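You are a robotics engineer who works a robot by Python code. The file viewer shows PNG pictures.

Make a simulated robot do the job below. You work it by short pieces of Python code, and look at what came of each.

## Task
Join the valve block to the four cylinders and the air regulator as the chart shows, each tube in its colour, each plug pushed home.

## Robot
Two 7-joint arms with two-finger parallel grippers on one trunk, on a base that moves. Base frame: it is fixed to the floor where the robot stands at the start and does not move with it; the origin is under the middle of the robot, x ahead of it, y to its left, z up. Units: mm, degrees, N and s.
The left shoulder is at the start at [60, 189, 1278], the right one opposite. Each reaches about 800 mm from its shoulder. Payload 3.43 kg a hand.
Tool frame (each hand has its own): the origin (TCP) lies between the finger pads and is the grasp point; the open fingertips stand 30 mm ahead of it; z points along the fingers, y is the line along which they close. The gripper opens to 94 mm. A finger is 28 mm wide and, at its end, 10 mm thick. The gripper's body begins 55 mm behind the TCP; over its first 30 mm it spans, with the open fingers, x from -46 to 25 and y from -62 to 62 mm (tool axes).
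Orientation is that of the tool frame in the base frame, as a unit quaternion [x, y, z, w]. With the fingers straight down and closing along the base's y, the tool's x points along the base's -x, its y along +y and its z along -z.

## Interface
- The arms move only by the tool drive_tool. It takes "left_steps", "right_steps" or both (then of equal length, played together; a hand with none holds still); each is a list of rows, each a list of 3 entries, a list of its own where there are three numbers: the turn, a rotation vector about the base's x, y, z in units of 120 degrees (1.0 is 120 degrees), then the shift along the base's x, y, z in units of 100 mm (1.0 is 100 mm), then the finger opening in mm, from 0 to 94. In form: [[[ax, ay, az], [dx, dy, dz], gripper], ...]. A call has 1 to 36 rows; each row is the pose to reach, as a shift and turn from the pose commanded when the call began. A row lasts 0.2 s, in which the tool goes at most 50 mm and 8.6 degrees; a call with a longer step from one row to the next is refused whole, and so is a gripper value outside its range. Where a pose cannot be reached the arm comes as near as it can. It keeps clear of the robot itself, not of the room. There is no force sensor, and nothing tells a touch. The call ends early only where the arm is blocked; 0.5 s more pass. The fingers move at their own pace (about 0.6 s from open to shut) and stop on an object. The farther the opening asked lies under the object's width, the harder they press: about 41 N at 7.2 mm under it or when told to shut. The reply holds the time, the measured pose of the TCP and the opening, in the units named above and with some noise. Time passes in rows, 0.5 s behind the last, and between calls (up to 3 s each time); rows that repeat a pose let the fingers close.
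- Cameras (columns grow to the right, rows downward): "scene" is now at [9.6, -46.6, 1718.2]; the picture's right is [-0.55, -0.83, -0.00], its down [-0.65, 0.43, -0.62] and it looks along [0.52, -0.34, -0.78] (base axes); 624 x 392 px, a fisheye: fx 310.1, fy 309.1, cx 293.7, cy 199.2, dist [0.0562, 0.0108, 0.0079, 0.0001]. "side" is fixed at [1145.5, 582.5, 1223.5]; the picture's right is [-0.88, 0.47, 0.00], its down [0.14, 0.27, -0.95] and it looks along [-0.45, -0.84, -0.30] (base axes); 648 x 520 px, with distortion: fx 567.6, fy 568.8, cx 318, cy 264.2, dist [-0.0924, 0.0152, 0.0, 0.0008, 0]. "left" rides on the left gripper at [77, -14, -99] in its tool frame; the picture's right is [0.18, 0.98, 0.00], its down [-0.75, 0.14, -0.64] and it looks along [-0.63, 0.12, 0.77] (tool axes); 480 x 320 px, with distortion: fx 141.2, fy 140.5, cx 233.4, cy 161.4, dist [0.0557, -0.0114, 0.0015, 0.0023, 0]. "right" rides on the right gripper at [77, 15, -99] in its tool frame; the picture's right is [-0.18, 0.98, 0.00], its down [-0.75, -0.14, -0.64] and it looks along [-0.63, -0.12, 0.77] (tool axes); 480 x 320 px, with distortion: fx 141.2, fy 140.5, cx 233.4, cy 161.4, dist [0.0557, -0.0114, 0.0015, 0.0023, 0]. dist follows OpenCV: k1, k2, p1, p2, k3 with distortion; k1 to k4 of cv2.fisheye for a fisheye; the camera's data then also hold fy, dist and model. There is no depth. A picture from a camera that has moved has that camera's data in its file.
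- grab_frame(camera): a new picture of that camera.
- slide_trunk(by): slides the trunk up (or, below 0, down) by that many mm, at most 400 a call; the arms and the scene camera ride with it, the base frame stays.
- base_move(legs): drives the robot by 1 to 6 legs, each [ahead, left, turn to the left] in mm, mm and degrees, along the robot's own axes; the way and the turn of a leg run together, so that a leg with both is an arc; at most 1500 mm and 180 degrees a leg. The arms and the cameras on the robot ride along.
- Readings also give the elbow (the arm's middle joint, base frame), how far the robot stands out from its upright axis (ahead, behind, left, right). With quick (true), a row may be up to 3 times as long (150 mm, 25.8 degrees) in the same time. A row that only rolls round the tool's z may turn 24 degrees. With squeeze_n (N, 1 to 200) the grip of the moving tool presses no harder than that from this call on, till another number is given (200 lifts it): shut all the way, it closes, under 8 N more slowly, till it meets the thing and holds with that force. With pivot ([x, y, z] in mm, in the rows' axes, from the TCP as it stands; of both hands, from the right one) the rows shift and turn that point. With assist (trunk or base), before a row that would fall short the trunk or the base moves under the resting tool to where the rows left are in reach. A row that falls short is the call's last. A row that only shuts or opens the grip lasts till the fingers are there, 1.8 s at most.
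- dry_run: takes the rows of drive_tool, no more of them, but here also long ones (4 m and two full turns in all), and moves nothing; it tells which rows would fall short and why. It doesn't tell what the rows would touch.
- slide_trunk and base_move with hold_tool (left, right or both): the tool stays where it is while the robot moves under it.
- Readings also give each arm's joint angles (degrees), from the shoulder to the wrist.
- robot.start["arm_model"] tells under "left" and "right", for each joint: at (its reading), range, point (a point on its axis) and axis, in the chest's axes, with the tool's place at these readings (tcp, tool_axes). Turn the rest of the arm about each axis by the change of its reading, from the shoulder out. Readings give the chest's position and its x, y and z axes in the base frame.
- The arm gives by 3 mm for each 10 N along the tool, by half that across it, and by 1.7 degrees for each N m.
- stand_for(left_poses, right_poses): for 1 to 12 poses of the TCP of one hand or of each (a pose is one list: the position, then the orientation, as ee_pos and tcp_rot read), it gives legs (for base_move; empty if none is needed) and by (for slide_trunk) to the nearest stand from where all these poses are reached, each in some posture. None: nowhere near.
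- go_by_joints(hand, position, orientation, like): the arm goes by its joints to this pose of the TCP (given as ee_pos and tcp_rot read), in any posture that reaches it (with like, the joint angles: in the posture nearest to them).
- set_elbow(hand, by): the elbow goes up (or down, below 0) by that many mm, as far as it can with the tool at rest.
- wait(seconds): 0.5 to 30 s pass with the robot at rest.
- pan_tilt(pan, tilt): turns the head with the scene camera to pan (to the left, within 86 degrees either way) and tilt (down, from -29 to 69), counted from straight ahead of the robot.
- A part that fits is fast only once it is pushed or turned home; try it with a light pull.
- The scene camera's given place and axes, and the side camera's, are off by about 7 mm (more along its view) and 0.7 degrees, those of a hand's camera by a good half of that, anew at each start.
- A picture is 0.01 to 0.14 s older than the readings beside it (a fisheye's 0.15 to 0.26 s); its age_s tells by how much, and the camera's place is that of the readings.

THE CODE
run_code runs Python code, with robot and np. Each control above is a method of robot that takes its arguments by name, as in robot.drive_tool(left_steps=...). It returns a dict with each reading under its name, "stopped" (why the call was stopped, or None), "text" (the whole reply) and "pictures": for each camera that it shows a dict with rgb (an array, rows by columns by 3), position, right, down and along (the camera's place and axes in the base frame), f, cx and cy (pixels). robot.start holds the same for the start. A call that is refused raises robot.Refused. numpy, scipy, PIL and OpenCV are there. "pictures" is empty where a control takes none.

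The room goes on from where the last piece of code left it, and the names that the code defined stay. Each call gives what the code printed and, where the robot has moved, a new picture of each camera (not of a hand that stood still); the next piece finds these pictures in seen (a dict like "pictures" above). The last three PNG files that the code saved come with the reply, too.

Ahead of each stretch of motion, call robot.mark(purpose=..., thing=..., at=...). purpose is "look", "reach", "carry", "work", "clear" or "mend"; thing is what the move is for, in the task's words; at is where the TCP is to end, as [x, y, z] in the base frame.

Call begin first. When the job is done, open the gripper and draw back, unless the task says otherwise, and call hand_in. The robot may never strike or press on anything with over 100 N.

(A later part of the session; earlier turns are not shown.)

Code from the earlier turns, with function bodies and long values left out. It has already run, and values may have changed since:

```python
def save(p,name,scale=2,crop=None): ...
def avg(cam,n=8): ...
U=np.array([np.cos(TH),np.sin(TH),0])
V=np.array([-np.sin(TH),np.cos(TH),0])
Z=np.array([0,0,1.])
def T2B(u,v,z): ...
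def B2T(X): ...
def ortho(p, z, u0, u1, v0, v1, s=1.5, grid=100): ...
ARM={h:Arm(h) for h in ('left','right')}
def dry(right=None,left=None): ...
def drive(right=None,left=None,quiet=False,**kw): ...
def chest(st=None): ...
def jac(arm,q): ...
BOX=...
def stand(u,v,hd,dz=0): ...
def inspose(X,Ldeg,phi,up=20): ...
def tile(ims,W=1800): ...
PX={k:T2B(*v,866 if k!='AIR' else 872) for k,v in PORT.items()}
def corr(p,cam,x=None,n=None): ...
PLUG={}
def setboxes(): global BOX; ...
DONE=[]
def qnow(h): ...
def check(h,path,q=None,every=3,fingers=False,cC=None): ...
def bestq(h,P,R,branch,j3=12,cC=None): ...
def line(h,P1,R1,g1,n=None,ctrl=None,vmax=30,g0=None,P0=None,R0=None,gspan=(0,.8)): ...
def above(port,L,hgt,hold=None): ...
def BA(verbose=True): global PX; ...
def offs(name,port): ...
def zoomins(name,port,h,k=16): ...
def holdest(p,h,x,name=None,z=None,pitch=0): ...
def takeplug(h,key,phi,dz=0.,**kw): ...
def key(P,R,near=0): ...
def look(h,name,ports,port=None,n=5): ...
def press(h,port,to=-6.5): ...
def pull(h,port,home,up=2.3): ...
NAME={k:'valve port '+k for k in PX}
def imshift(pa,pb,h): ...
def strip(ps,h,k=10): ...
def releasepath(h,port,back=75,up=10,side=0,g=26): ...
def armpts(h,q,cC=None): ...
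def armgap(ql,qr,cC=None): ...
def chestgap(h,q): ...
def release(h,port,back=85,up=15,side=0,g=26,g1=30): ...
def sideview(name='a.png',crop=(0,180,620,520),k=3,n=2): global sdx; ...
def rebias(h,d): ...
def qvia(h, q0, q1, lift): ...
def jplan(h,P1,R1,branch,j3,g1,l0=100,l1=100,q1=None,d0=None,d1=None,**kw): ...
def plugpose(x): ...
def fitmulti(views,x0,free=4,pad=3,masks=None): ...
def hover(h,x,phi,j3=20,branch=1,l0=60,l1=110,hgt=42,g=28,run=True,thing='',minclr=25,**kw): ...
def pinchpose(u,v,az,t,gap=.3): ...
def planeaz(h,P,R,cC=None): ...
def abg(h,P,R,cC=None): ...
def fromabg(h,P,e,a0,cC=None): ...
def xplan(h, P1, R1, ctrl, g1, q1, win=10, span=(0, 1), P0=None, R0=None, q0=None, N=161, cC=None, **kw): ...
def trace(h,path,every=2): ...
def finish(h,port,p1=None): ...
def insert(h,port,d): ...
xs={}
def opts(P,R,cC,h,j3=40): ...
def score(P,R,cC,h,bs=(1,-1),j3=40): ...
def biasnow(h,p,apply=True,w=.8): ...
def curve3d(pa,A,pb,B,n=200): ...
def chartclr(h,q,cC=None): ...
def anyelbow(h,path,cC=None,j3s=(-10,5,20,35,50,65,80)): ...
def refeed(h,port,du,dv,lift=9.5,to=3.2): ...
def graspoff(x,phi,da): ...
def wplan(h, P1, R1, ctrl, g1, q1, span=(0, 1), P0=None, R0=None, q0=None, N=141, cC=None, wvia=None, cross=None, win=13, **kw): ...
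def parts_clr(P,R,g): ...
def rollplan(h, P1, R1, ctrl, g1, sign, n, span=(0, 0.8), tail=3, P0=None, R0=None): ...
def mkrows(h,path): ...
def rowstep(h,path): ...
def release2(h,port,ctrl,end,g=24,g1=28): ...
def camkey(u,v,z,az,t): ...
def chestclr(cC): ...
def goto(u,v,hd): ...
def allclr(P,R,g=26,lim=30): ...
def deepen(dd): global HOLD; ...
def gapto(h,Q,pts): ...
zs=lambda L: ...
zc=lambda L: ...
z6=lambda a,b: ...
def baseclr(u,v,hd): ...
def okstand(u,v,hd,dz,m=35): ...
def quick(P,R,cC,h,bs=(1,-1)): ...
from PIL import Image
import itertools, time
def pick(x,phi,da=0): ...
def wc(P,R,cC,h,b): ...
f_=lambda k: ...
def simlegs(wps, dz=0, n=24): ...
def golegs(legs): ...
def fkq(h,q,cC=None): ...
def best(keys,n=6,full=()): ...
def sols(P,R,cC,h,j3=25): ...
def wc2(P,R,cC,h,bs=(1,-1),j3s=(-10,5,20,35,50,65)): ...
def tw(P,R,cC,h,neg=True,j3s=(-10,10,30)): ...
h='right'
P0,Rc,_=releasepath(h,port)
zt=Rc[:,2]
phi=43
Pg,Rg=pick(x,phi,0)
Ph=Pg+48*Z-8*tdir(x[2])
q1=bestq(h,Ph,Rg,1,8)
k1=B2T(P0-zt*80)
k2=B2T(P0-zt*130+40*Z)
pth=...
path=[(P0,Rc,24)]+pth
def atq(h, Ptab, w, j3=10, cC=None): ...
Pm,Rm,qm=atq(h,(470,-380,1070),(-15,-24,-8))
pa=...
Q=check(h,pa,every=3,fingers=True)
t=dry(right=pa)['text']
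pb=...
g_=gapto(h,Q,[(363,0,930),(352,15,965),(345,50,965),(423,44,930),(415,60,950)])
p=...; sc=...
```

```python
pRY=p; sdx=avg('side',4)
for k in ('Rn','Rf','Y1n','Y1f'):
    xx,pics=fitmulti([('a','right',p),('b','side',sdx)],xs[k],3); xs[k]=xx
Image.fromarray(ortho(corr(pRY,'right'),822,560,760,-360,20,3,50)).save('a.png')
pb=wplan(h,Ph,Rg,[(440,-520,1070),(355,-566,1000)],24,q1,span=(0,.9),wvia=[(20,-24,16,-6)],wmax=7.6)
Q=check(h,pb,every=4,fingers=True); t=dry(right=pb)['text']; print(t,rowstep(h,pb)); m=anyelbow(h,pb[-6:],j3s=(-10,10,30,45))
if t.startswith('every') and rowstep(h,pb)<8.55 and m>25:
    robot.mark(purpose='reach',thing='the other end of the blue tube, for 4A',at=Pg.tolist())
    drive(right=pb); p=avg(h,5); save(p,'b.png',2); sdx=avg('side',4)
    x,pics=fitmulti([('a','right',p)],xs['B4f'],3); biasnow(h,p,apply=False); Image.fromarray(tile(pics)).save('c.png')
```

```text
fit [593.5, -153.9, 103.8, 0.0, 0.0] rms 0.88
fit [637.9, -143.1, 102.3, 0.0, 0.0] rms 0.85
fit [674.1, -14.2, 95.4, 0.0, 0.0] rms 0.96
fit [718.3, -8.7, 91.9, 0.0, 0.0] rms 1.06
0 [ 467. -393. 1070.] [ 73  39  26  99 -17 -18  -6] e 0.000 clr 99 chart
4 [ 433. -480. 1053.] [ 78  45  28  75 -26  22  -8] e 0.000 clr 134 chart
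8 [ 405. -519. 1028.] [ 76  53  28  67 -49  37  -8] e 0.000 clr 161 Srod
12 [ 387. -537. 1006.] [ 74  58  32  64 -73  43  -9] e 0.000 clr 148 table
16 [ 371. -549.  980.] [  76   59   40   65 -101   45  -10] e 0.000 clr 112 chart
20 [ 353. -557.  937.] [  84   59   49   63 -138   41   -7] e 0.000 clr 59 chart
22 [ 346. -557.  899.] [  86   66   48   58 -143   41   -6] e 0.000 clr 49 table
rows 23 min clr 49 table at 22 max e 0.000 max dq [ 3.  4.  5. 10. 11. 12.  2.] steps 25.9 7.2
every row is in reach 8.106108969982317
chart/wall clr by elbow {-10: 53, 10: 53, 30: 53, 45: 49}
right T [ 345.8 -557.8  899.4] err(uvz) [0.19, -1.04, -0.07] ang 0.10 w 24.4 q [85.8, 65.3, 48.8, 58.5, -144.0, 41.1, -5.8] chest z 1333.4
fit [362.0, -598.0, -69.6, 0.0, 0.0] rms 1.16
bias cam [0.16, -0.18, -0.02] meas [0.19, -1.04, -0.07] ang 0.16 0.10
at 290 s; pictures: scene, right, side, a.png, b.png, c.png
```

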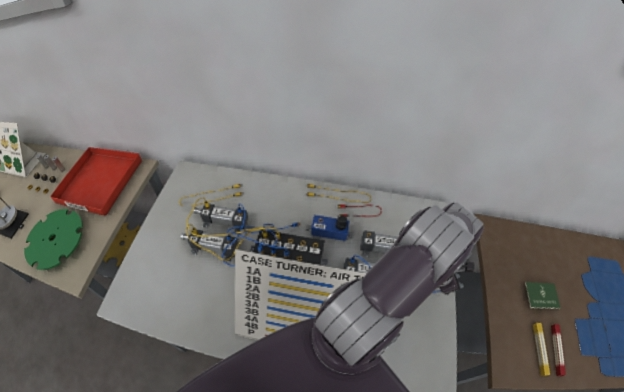

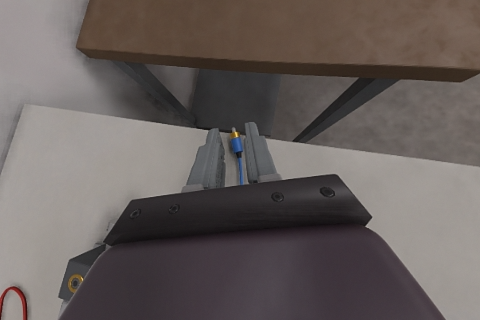

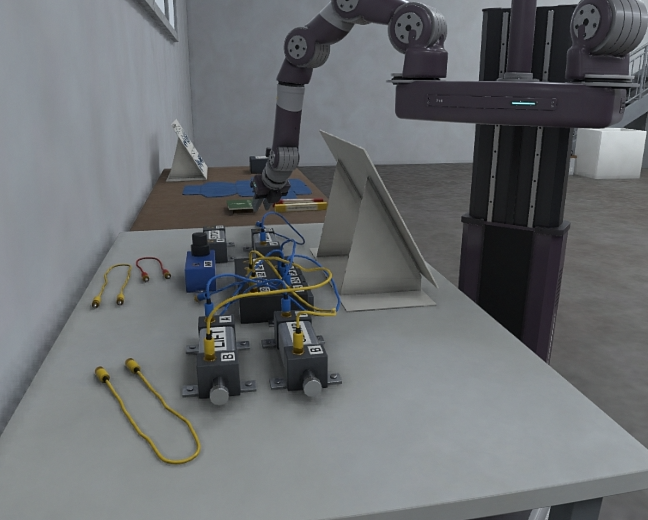

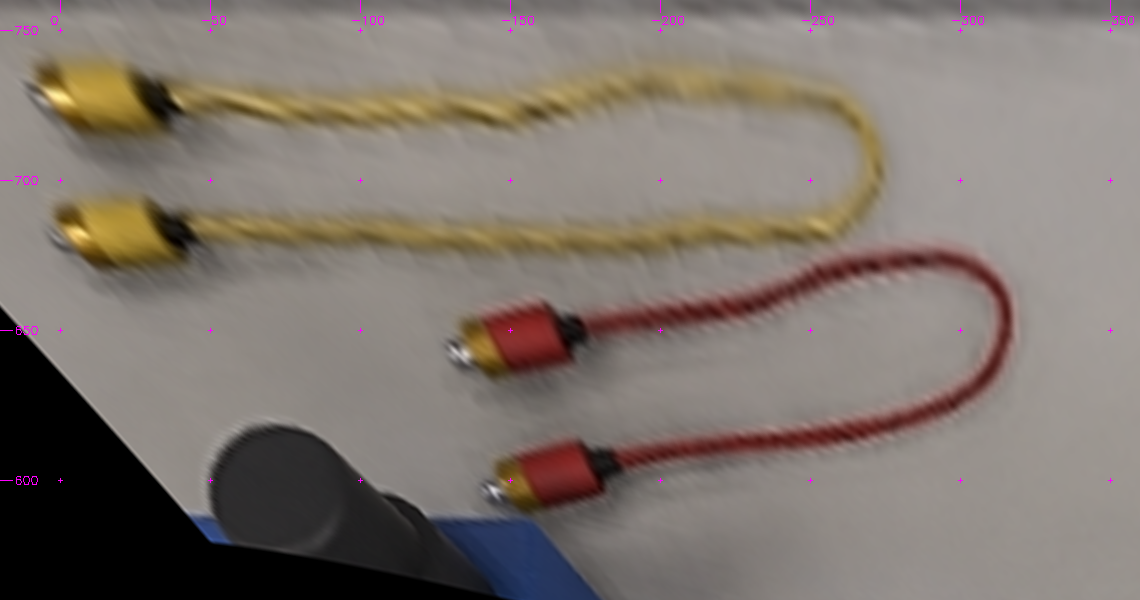

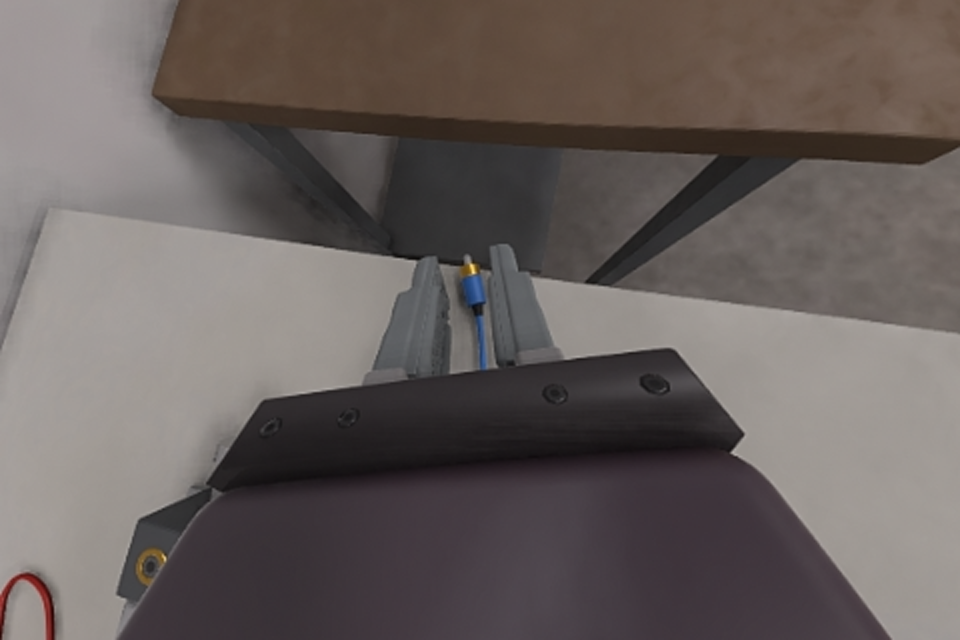

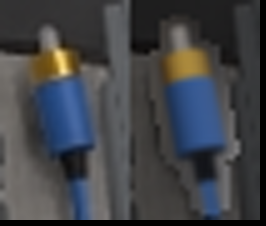

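```python
x4,_=fitmulti([('a','right',p)],x,4); x5,_=fitmulti([('a','right',p),('s','scene',sc)],x,5)
if abs(x4[3])<5:
    biasnow(h,p); xo=graspoff(x,phi,0)
    PLUG['tmp']=xo; p=takeplug(h,'tmp',phi,dz=-.3); del PLUG['tmp']
    HOLD,pic=holdest(p,h,xo); print(HOLD); Image.fromarray(pic).save('c.png'); save(p,'b.png',4,(170,80,310,200))
```

```text
fit [362.0, -597.9, -69.5, 1.1, 0.0] rms 1.17
fit [363.1, -600.2, -70.1, -2.1, -8.2] rms 1.21
bias cam [0.16, -0.18, -0.02] meas [0.19, -1.04, -0.07] ang 0.16 0.10
right T [ 349.8 -566.1  852.1] err(uvz) [-0.42, 0.19, 0.93] ang 0.23 w 12.5 q [87.4, 77.9, 44.1, 48.5, -147.4, 38.7, -7.1] chest z 1333.5
from table: face [4.82, -0.9, 42.0] phi 43.0 yaw 0.1 depth 5.3 foot s -21.4 front corner s -2.7
in hand face [4.88, -0.12, 42.06] phi 43.0 yaw 0.0 depth 5.3 foot s -21.5 front corner s -2.8 x [0.08, -0.12] e 5.3
(array([ 4.9, -0.5, 42.1]), array([0.7, 0. , 0.7]))
at 292 s; pictures: scene, right, side, c.png, b.png
```

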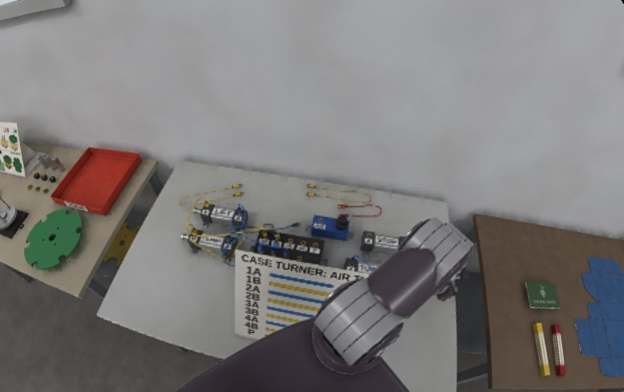

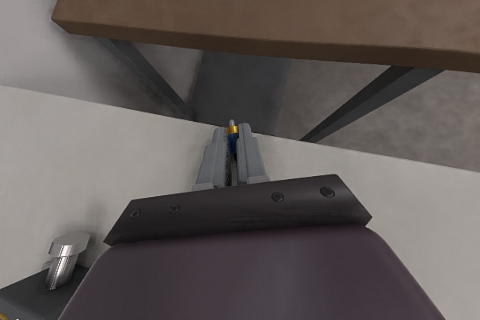

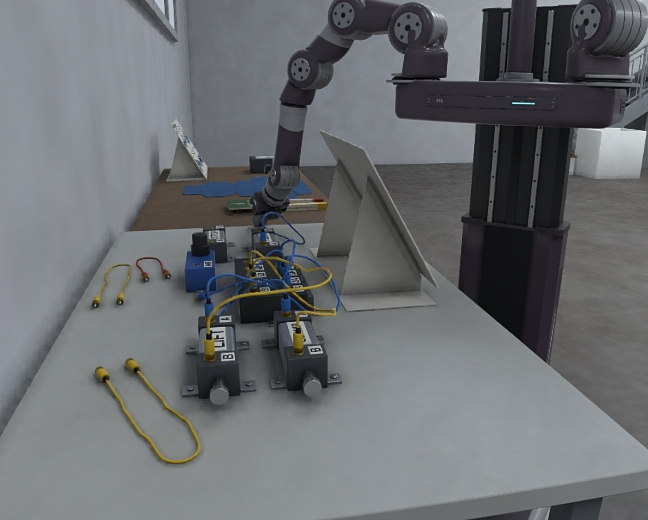

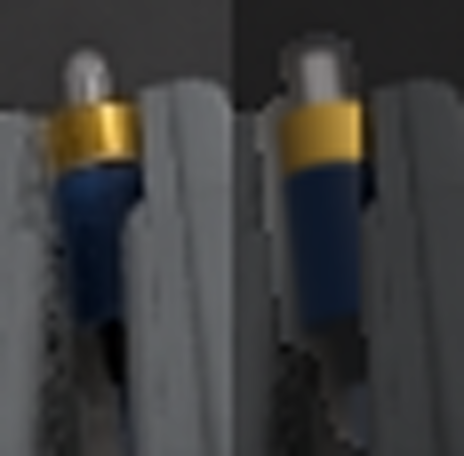

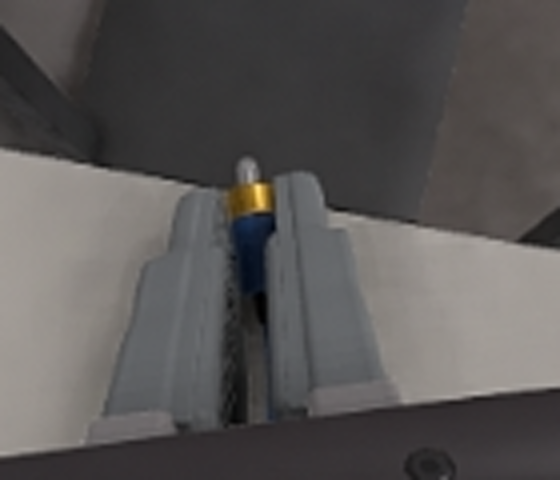

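```python
HOLD=(np.array([HOLD[0][0],-.35,HOLD[0][2]]),HOLD[1]); L=-55
P1,R1=above(PX['4A']-8*U-12*V,L,95); q1=bestq(h,P1,R1,-1,30); print(q1.round(0))
path=wplan(h,P1,R1,[(352,-570,980),(420,-520,1090),(390,-250,1120)],0,q1,span=(.08,.62),cross=-143,wmax=7.6,g0=0)
Q=check(h,path,every=2,fingers=True); t=dry(right=path)['text']; print(t,rowstep(h,path),min(chestgap(h,q) for q in Q)); trace(h,path,3); anyelbow(h,path)
print(gapto(h,Q,[(378,-215,930),(365,-240,955),(340,-290,930)]))
```

```text
[  45.   58.   28.   75. -137.  -55.   19.]
0 [ 351. -566.  866.] [  87   75   45   51 -146   38   -8] e 0.000 clr 15 table
2 [ 359. -559.  927.] [  87   58   47   62 -143   29   -7] e 0.000 clr 75 table
4 [ 367. -542.  968.] [  88   49   44   70 -139   13   -5] e 0.000 clr 108 chart
6 [ 375. -518. 1000.] [  90   48   32   80 -133   -3   -5] e 0.000 clr 139 chart
8 [ 382. -487. 1026.] [  91   51   19   87 -138  -19    4] e 0.000 clr 144 chart
10 [ 387. -448. 1046.] [  92   51   16   87 -138  -34   10] e 0.000 clr 129 chart
12 [ 390. -397. 1062.] [  90   53   14   87 -137  -48   15] e 0.000 clr 110 chart
14 [ 390. -320. 1070.] [  83   52   15   90 -136  -54   17] e 0.000 clr 99 chart
16 [ 386. -236. 1063.] [  72   52   16   92 -136  -54   17] e 0.000 clr 101 chart
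18 [ 378. -156. 1041.] [  59   55   17   90 -136  -54   17] e 0.000 clr 102 chart
20 [ 371.  -88. 1007.] [  47   62   17   85 -136  -54   17] e 0.000 clr 97 plug3A
21 [369. -76. 999.] [  45   64   16   83 -136  -54   17] e 0.000 clr 83 plug3A
rows 22 min clr 15 table at 0 max e 0.000 max dq [7. 9. 9. 6. 3. 8. 5.] steps 42.2 7.3
every row is in reach 7.358443790475373 123.89637547923331
0 [ 363. -598.  840.] [-70.  47.  -0.] | 3 [ 373. -577.  917.] [-76.  33.   7.] | 6 [ 386. -531.  961.] [-85.  13.  14.] | 9 [ 396. -467.  996.] [-93. -10.  15.] | 12 [ 400. -381. 1024.] [-98. -31.  10.] | 15 [ 390. -255. 1034.] [-87. -40.   4.] | 18 [ 370. -132. 1007.] [-69. -43.   0.] | 21 [355. -55. 965.] [-55. -43.   0.] | 
chart/wall clr by elbow {-10: 60, 5: 60, 20: 60, 35: 53, 50: 43, 65: 27, 80: 29}
[112, 133, 165, 181, 190, 200, 209, 204, 192, 180, 167, 153, 140, 126, 104, 84, 75, 79, 91, 81, 80, 83]
at 292 s; pictures: scene, side
```

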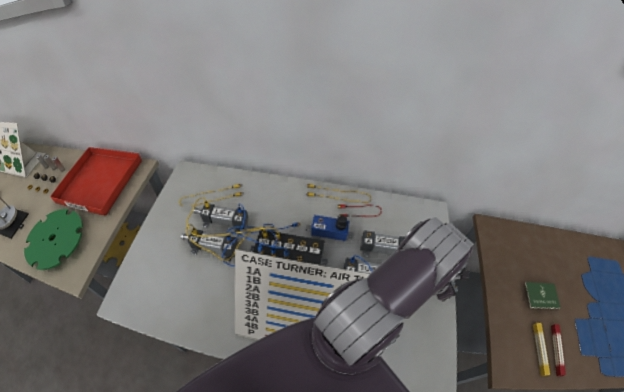

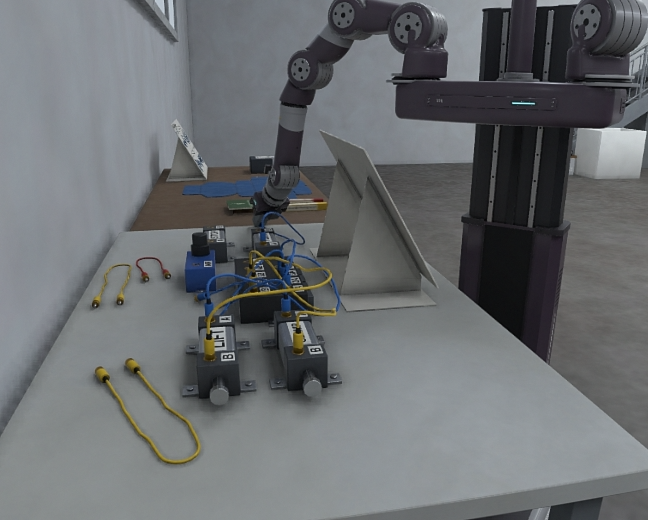

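```python
robot.mark(purpose='carry',thing='the blue tube to 4A',at=above('4A',L,0)[0].tolist())
drive(right=path); p=avg(h,3); save(p,'b.png',2); sideview('a.png',(170,130,370,330),5.5,4); sc=avg('scene',4); save(sc,'c.png',5,(230,190,430,310))
```

```text
right T [370.5 -75.  999.1] err(uvz) [1.06, 1.15, -0.07] ang 0.33 w 12.5 q [45.5, 61.3, 19.9, 82.4, -135.9, -53.7, 16.5] chest z 1333.7
at 297 s; pictures: scene, right, side, b.png, a.png, c.png
```

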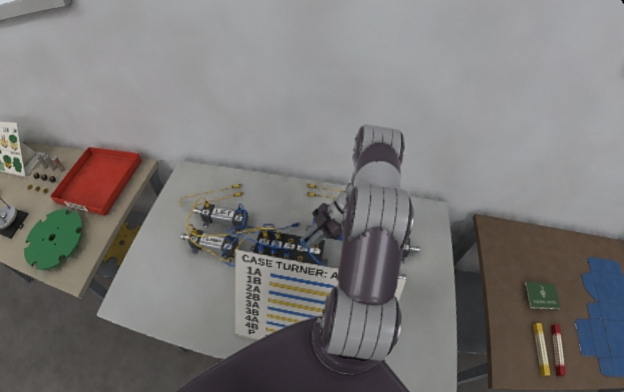

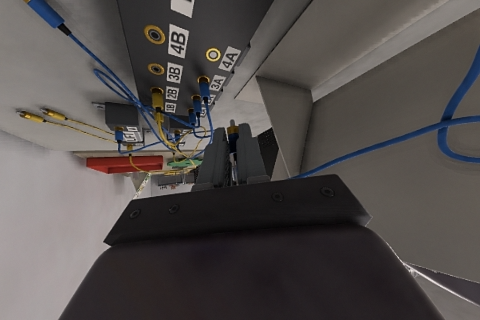

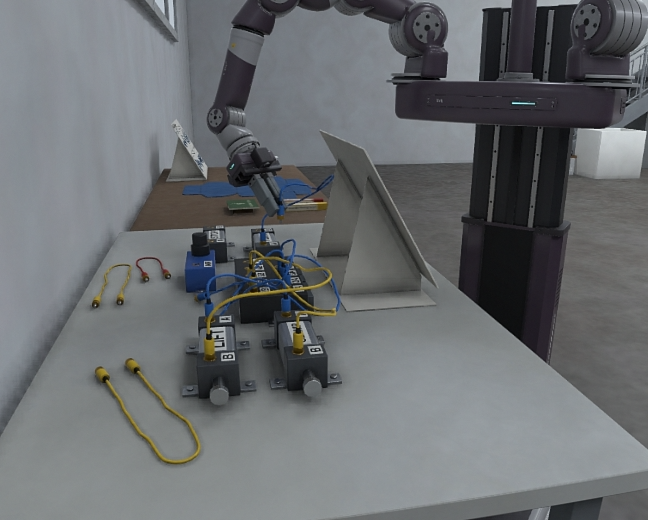

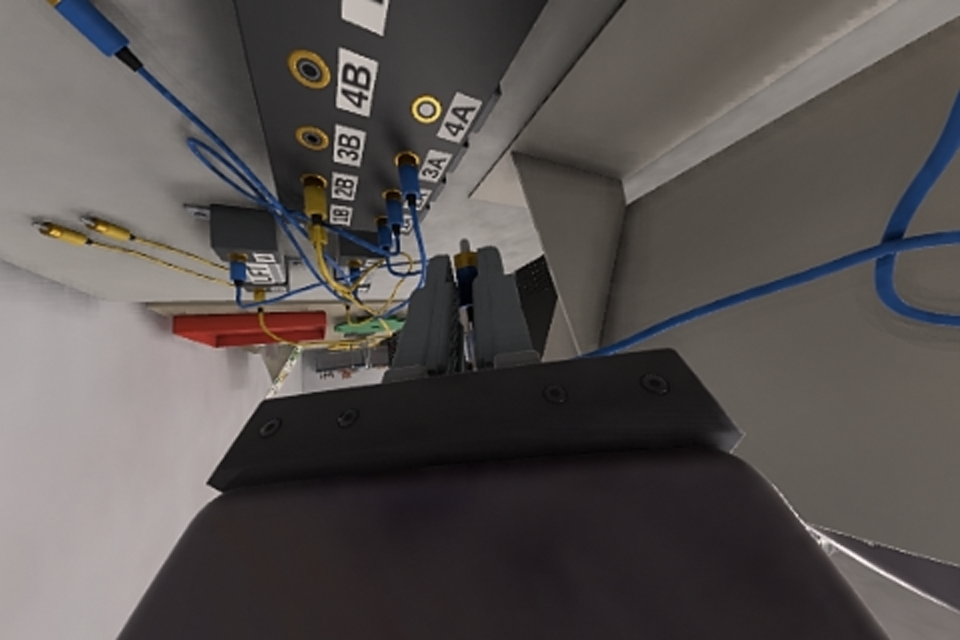

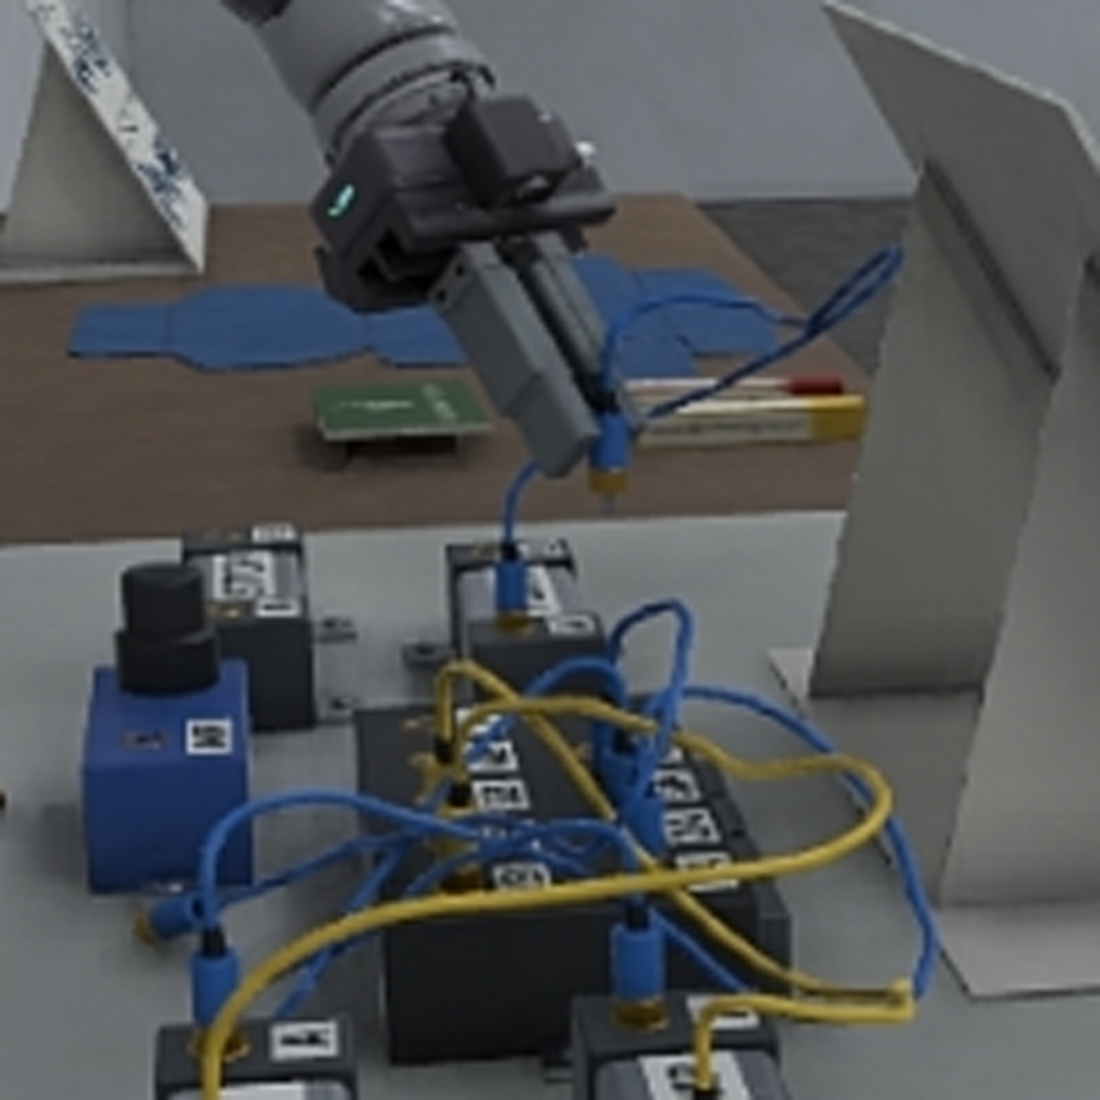

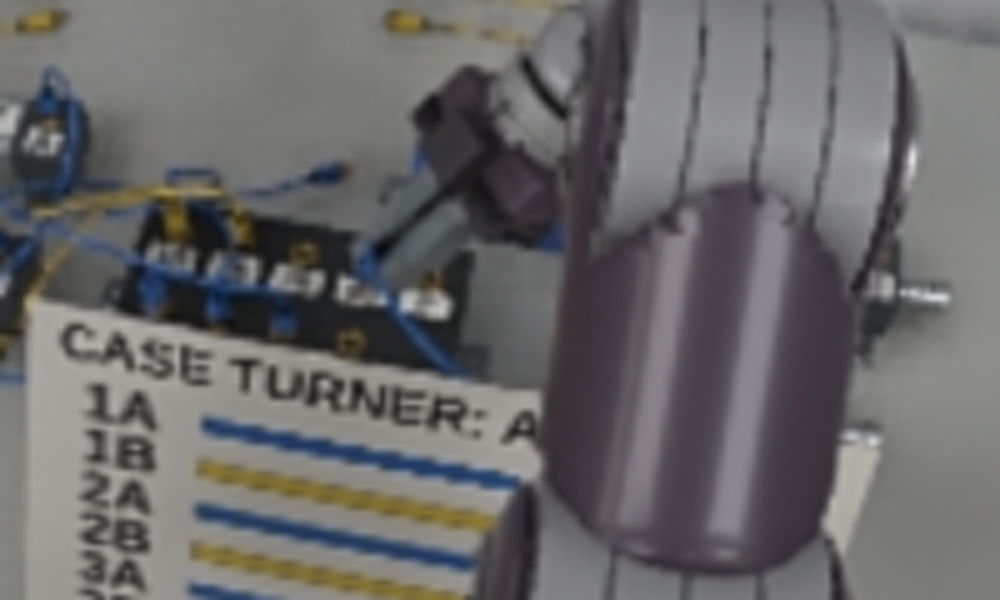

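```python
P2,R2=above('4A',L,20)
path=line(h,P2,R2,0,ctrl=[P2+35*Z],vmax=30,g0=0); t=dry(right=path)['text']; print(t)
if t.startswith('every'):
    drive(right=path); p,sdx,pics=look(h,'R17',['4A','4B','3B','P']); BA(False); d=offs('R17','4A')
    Image.fromarray(zoomins('R17','4A',h)).save('c.png'); save(p,'b.png',2); sideview('a.png',(170,130,370,330),5,4)
```

```text
every row is in reach
right T [378.3 -63.9 924.1] err(uvz) [0.84, 0.31, -0.07] ang 0.33 w 12.5 q [43.9, 76.2, 18.1, 69.6, -134.5, -53.2, 16.7] chest z 1333.7
R17 4A [363.1 -43.6] amp 84 rel 0.11; R17 4B [423.4 -44.3] amp 71 rel 0.11; R17 3B [423.6  -0.1] amp 59 rel 0.15; R17 P [423.  -88.4] amp 91 rel 0.12; 
R17 pin-port (u,v) [0.56, 0.31] face height 20.45 tilt [0.04, -0.02] VN [0.02, -0.06, 0.45, 0.01, -0.03, -0.0]
at 299 s; pictures: scene, right, side, c.png, b.png, a.png
```

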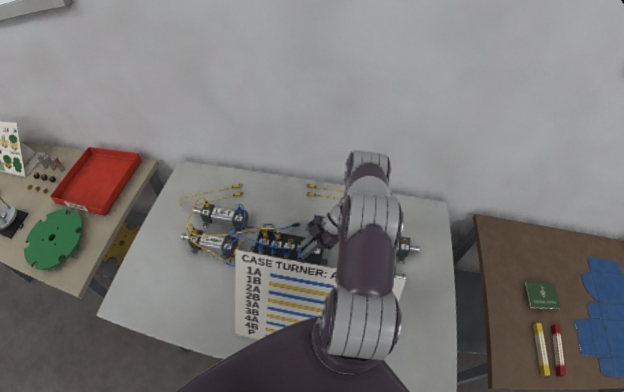

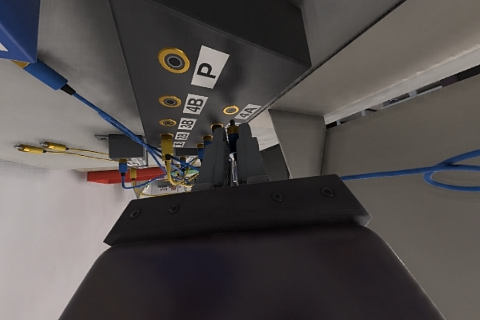

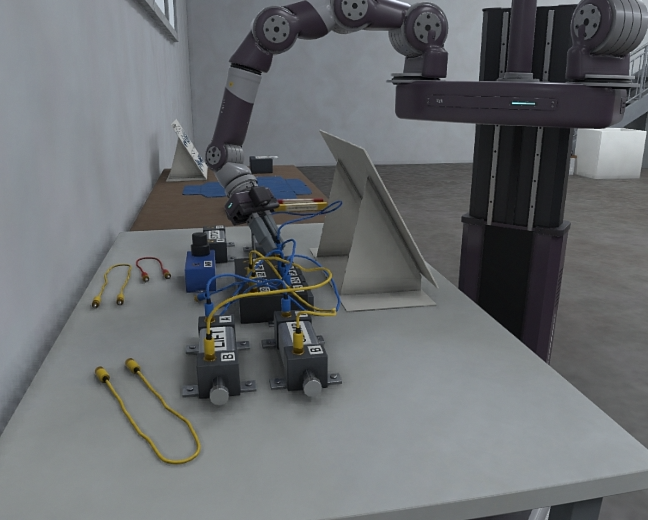

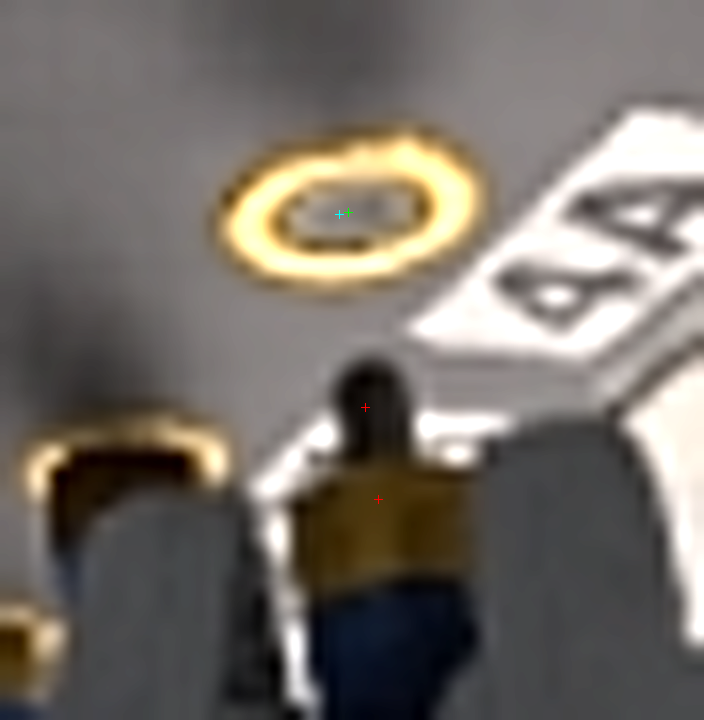

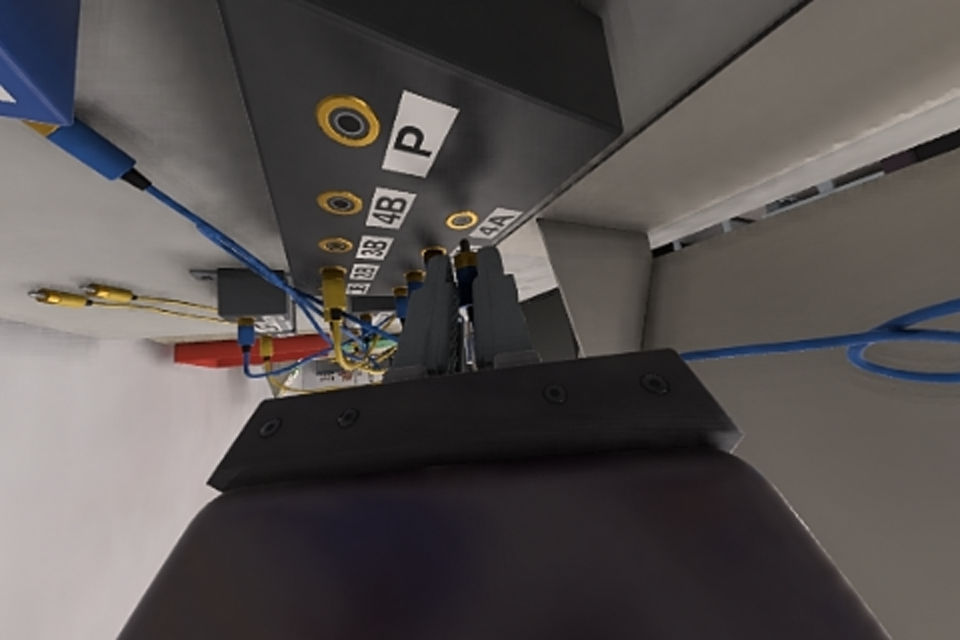

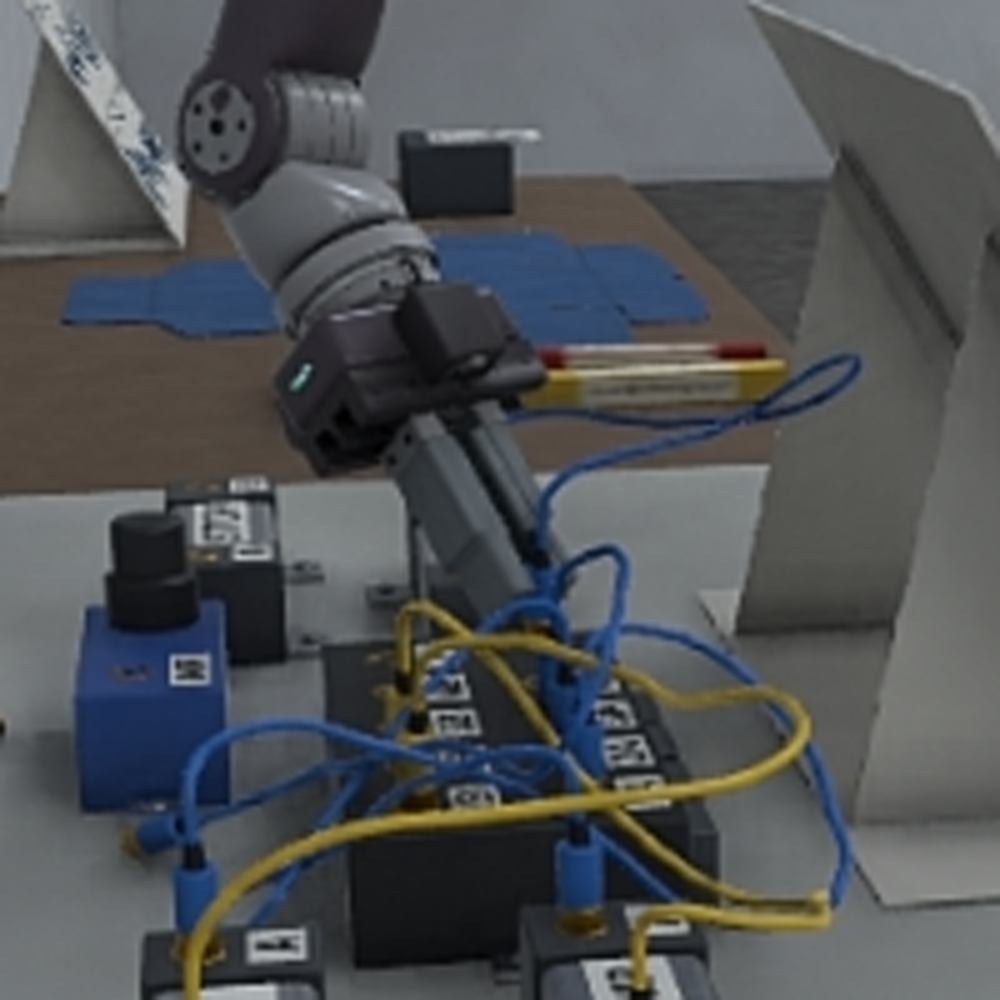

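```python
HOLD=(np.array([HOLD[0][0],.05,HOLD[0][2]]),HOLD[1]); d=offs('R17','4A')
ok,ps=insert(h,'4A',d); Image.fromarray(strip(ps,h)).save('c.png'); print(ok); sideview('a.png',(170,130,370,330),5,4)
```

```text
R17 pin-port (u,v) [0.23, 0.09] face height 20.45 tilt [0.04, -0.02] VN [0.02, -0.06, 0.45, 0.01, -0.03, -0.0]
right T [378.1 -63.9 910.3] err(uvz) [0.74, 0.29, 2.94] ang 0.27 w 12.5 q [43.9, 79.7, 17.2, 66.4, -134.9, -54.0, 17.2] chest z 1332.8
   face h 5.86 (cmd 3.20) lag 2.66 lateral [1.32, -0.08]
right T [377.7 -64.  903.7] err(uvz) [0.32, 0.27, 6.04] ang 0.91 w 12.5 q [44.2, 81.7, 16.6, 64.6, -135.1, -54.9, 17.2] chest z 1332.9
   face h -0.47 (cmd -6.50) lag 6.03 lateral [0.03, -0.54]
right T [378.4 -64.9 903.4] err(uvz) [1.03, -0.66, -2.99] ang 0.43 w 12.5 q [43.8, 79.9, 17.5, 66.4, -134.7, -53.0, 16.9] chest z 1332.1
   face h -0.24 (cmd 2.23) lag -2.47 lateral [0.35, -0.79]
   shift press->pull px [-0.5299999713897705, -1.190000057220459]
True
at 301 s; pictures: scene, right, side, c.png, a.png
```

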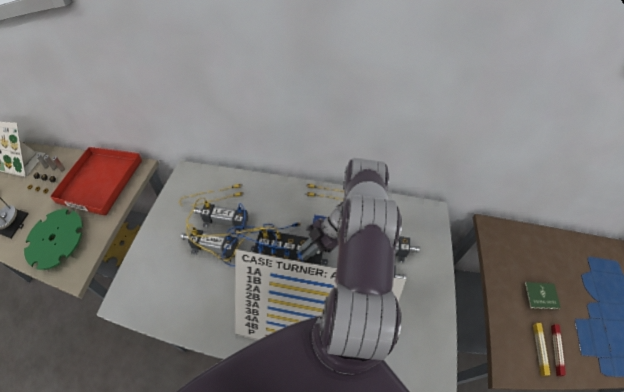

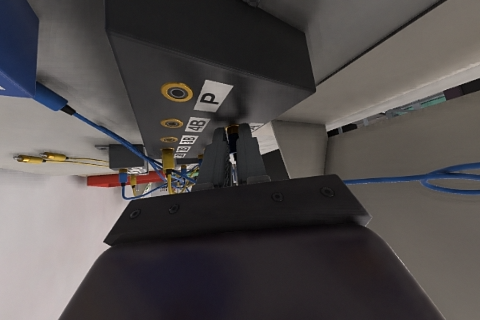

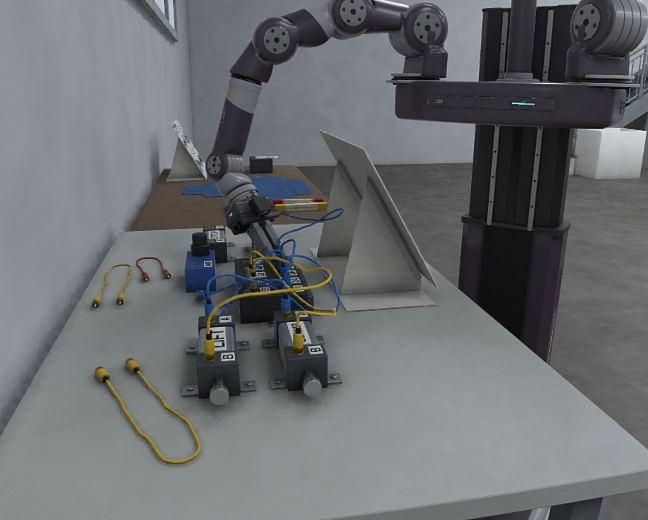

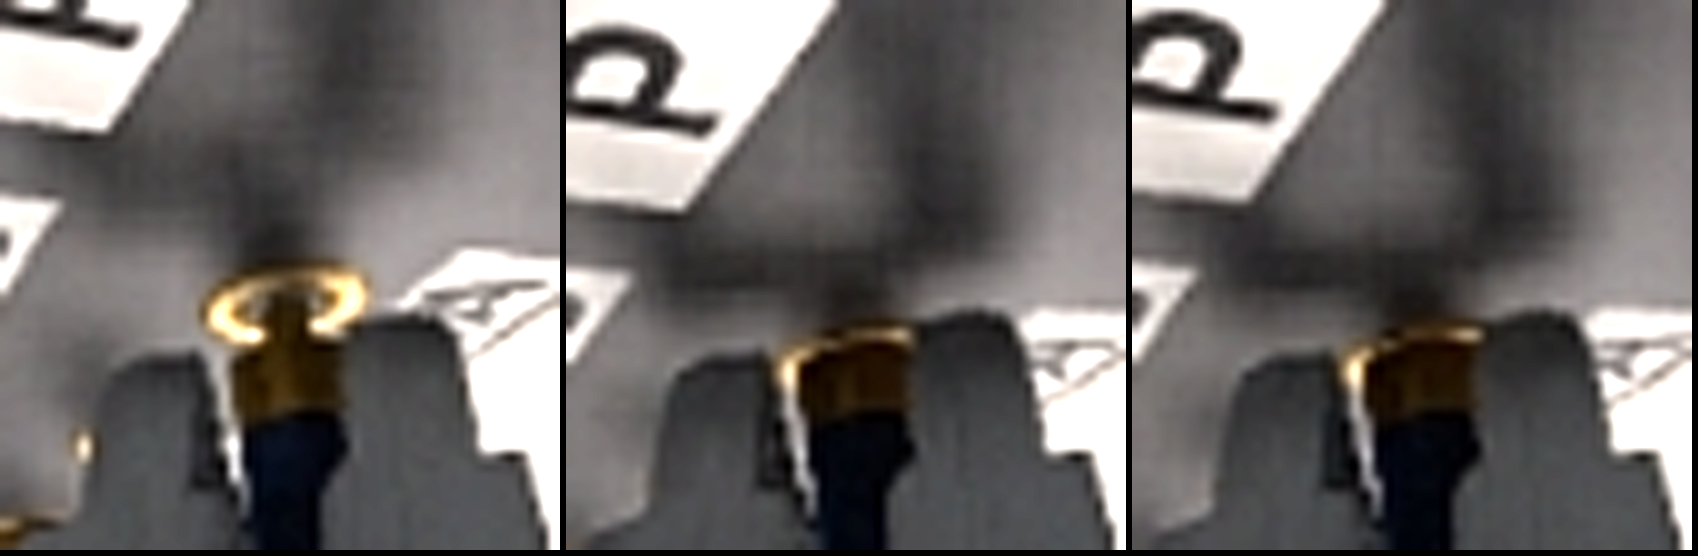

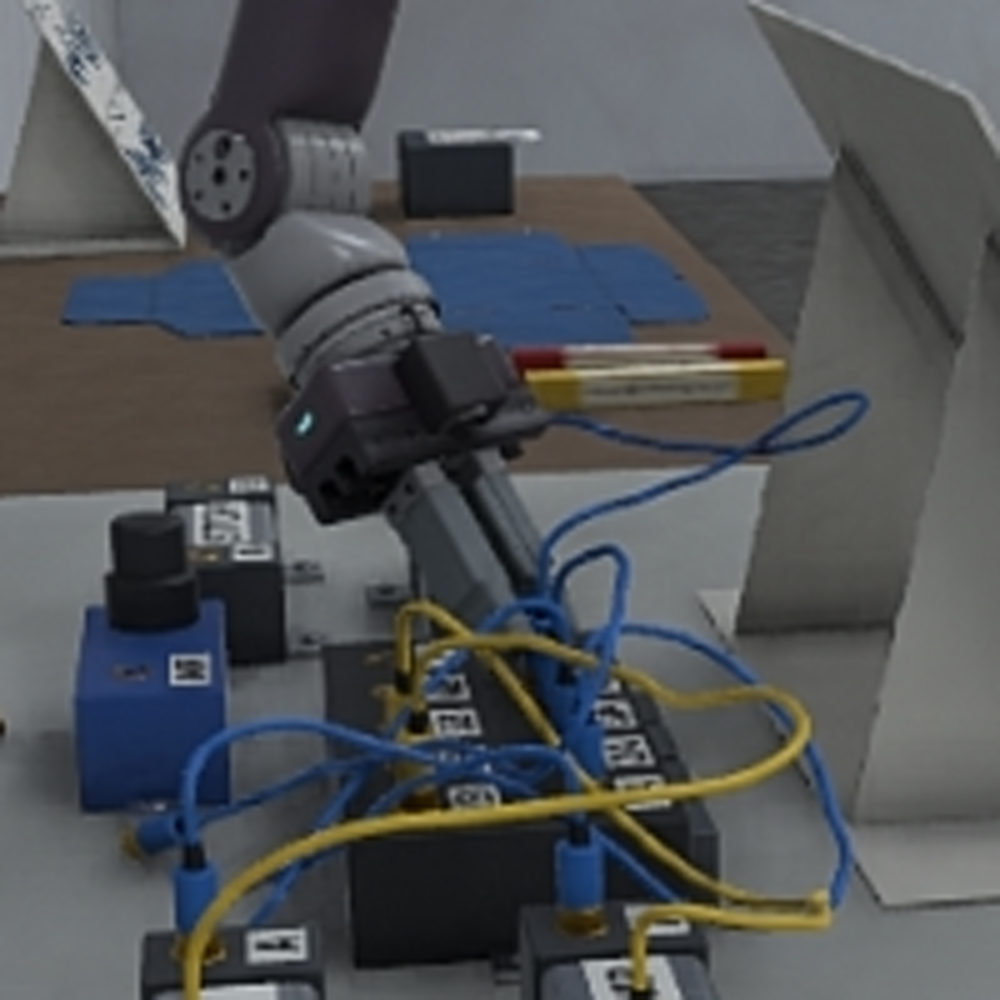

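```python
D0=list(DONE)
def withplugs(ks):
    DONE[:]=D0+[k for k in ks if k not in D0]
    for k in [k for k in BOX if k.startswith('plug')]: del BOX[k]
    setboxes()
def clr(port,L_,phi_=44,lim=22,g=22):
    o=allclr(*inspose(PX[port],L_,phi_,-2),g=g,lim=lim); own={'S':'Scyl','T':'Tcyl','A':'air'}.get(port[0],'valve'); o.pop(own,None); return {k:int(v) for k,v in o.items()}
withplugs(['4A'])
for L_ in (45,60,75): print('P first',L_,clr('P',L_))
for L_,f_ in ((90,58),(100,58),(110,58),(100,45),(135,45)): print('AIR',L_,f_,clr('AIR',L_,f_))
withplugs(['4A','AIR'])
for L_ in (45,60,75,-75,-85): print('P after AIR',L_,clr('P',L_))
withplugs(['4A','AIR','P'])
for L_ in (20,30,40,50): print('4B after red',L_,clr('4B',L_))
withplugs(['4A','AIR','P','4B'])
for L_ in (0,10,20,30): print('3B',L_,clr('3B',L_))
withplugs(['4A'])
for L_ in (-65,-75,-85): print('4B before red',L_,clr('4B',L_))
for L_ in (45,55,65,75,-45,-70): print('TB',L_,clr('TB',L_))
withplugs([])
res=[]
for s in itertools.product((-80,-60,-40,-20,0),(-330,-300,-270,-240),(20,27,35,42,50),(-60,-30,0)):
    if not okstand(*s,36) or baseclr(*s[:3])[0]<20: continue
    cC=stand(*s)
    for phi_ in (50,56,62):
        m,q=tw(*pick(xs['Rn'],phi_,-8),cC,h,neg=False,j3s=(-20,-5,10,25))
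        if q is not None: res.append((round(m),s,phi_,q.round(0).tolist(),np.round(baseclr(*s[:3])).tolist(),round(chestclr(cC))))
res.sort(key=lambda r:-r[0])
for f_ in (50,56,62): [print(r) for r in [r for r in res if r[2]==f_][:3]]
```

```text
P first 45 {'air': 12, 'plug2B': 21}
P first 60 {'air': 16, 'plug2B': 16}
P first 75 {'plug3A': 11}
AIR 90 58 {'valve': 18}
AIR 100 58 {'valve': 13, 'plug2B': 12}
AIR 110 58 {'valve': 13, 'plug2B': 3}
AIR 100 45 {}
AIR 135 45 {'valve': 11, 'plug2B': -15}
P after AIR 45 {'air': 12, 'plug2B': 21, 'plugAIR': 2}
P after AIR 60 {'air': 16, 'plug2B': 16}
P after AIR 75 {'plug3A': 11}
P after AIR -75 {'knob': -6, 'Scyl': 13, 'plugTA': 16}
P after AIR -85 {'knob': 6, 'Tcyl': 21, 'plugTA': 21}
4B after red 20 {'air': 13, 'plugAIR': 7, 'plugP': 15}
4B after red 30 {'air': 16, 'plug2B': 20, 'plugAIR': 20, 'plugP': 15}
4B after red 40 {'plug2B': 9, 'plugP': 17}
4B after red 50 {'plug1B': 17, 'plug2B': 4, 'plugP': 19}
3B 0 {'plug2B': 9, 'plugAIR': 20, 'plug4B': 10}
3B 10 {'plug2B': 4, 'plug4B': 15}
3B 20 {'plug2B': 2, 'plug4B': 15}
3B 30 {'plug1B': 20, 'plug2B': -1, 'plug4B': 15}
4B before red -65 {'air': 11, 'knob': 8}
4B before red -75 {'knob': 3}
4B before red -85 {'knob': 5, 'Tcyl': 21, 'plugTA': 18}
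TB 45 {'Scyl': 10, 'Trod': 15, 'plugTA': 20}
TB 55 {'Scyl': 18, 'Trod': 15, 'plugTA': 14}
TB 65 {'Trod': 16, 'plugTA': 18}
TB 75 {'Trod': 17}
TB -45 {'Trod': -5}
TB -70 {'Trod': -1}
(21, (0, -270, 20, 0), 50, [8.0, 108.0, -20.0, 54.0, 57.0, 49.0, 54.0], [22.0, 42.0], 40)
(20, (-20, -270, 27, 0), 50, [16.0, 100.0, -5.0, 47.0, 57.0, 50.0, 52.0], [25.0, 46.0], 47)
(20, (0, -240, 20, 0), 50, [11.0, 99.0, -5.0, 50.0, 57.0, 50.0, 50.0], [50.0, 42.0], 38)
(33, (-60, -270, 42, -30), 56, [34.0, 91.0, -5.0, 58.0, 50.0, 47.0, 54.0], [30.0, 50.0], 37)
(33, (-40, -240, 35, 0), 56, [28.0, 104.0, -20.0, 62.0, 51.0, 46.0, 52.0], [51.0, 47.0], 43)
(32, (-20, -240, 27, 0), 56, [18.0, 104.0, -20.0, 61.0, 51.0, 46.0, 53.0], [52.0, 46.0], 42)
(43, (-60, -270, 42, -30), 62, [32.0, 97.0, -20.0, 67.0, 44.0, 43.0, 60.0], [30.0, 50.0], 37)
(38, (-60, -270, 35, -60), 62, [23.0, 95.0, -20.0, 64.0, 41.0, 46.0, 66.0], [38.0, 67.0], 37)
(38, (-40, -240, 35, 0), 62, [26.0, 101.0, -20.0, 64.0, 45.0, 42.0, 58.0], [51.0, 47.0], 43)
at 301 s; pictures: none, as the robot has not moved
```

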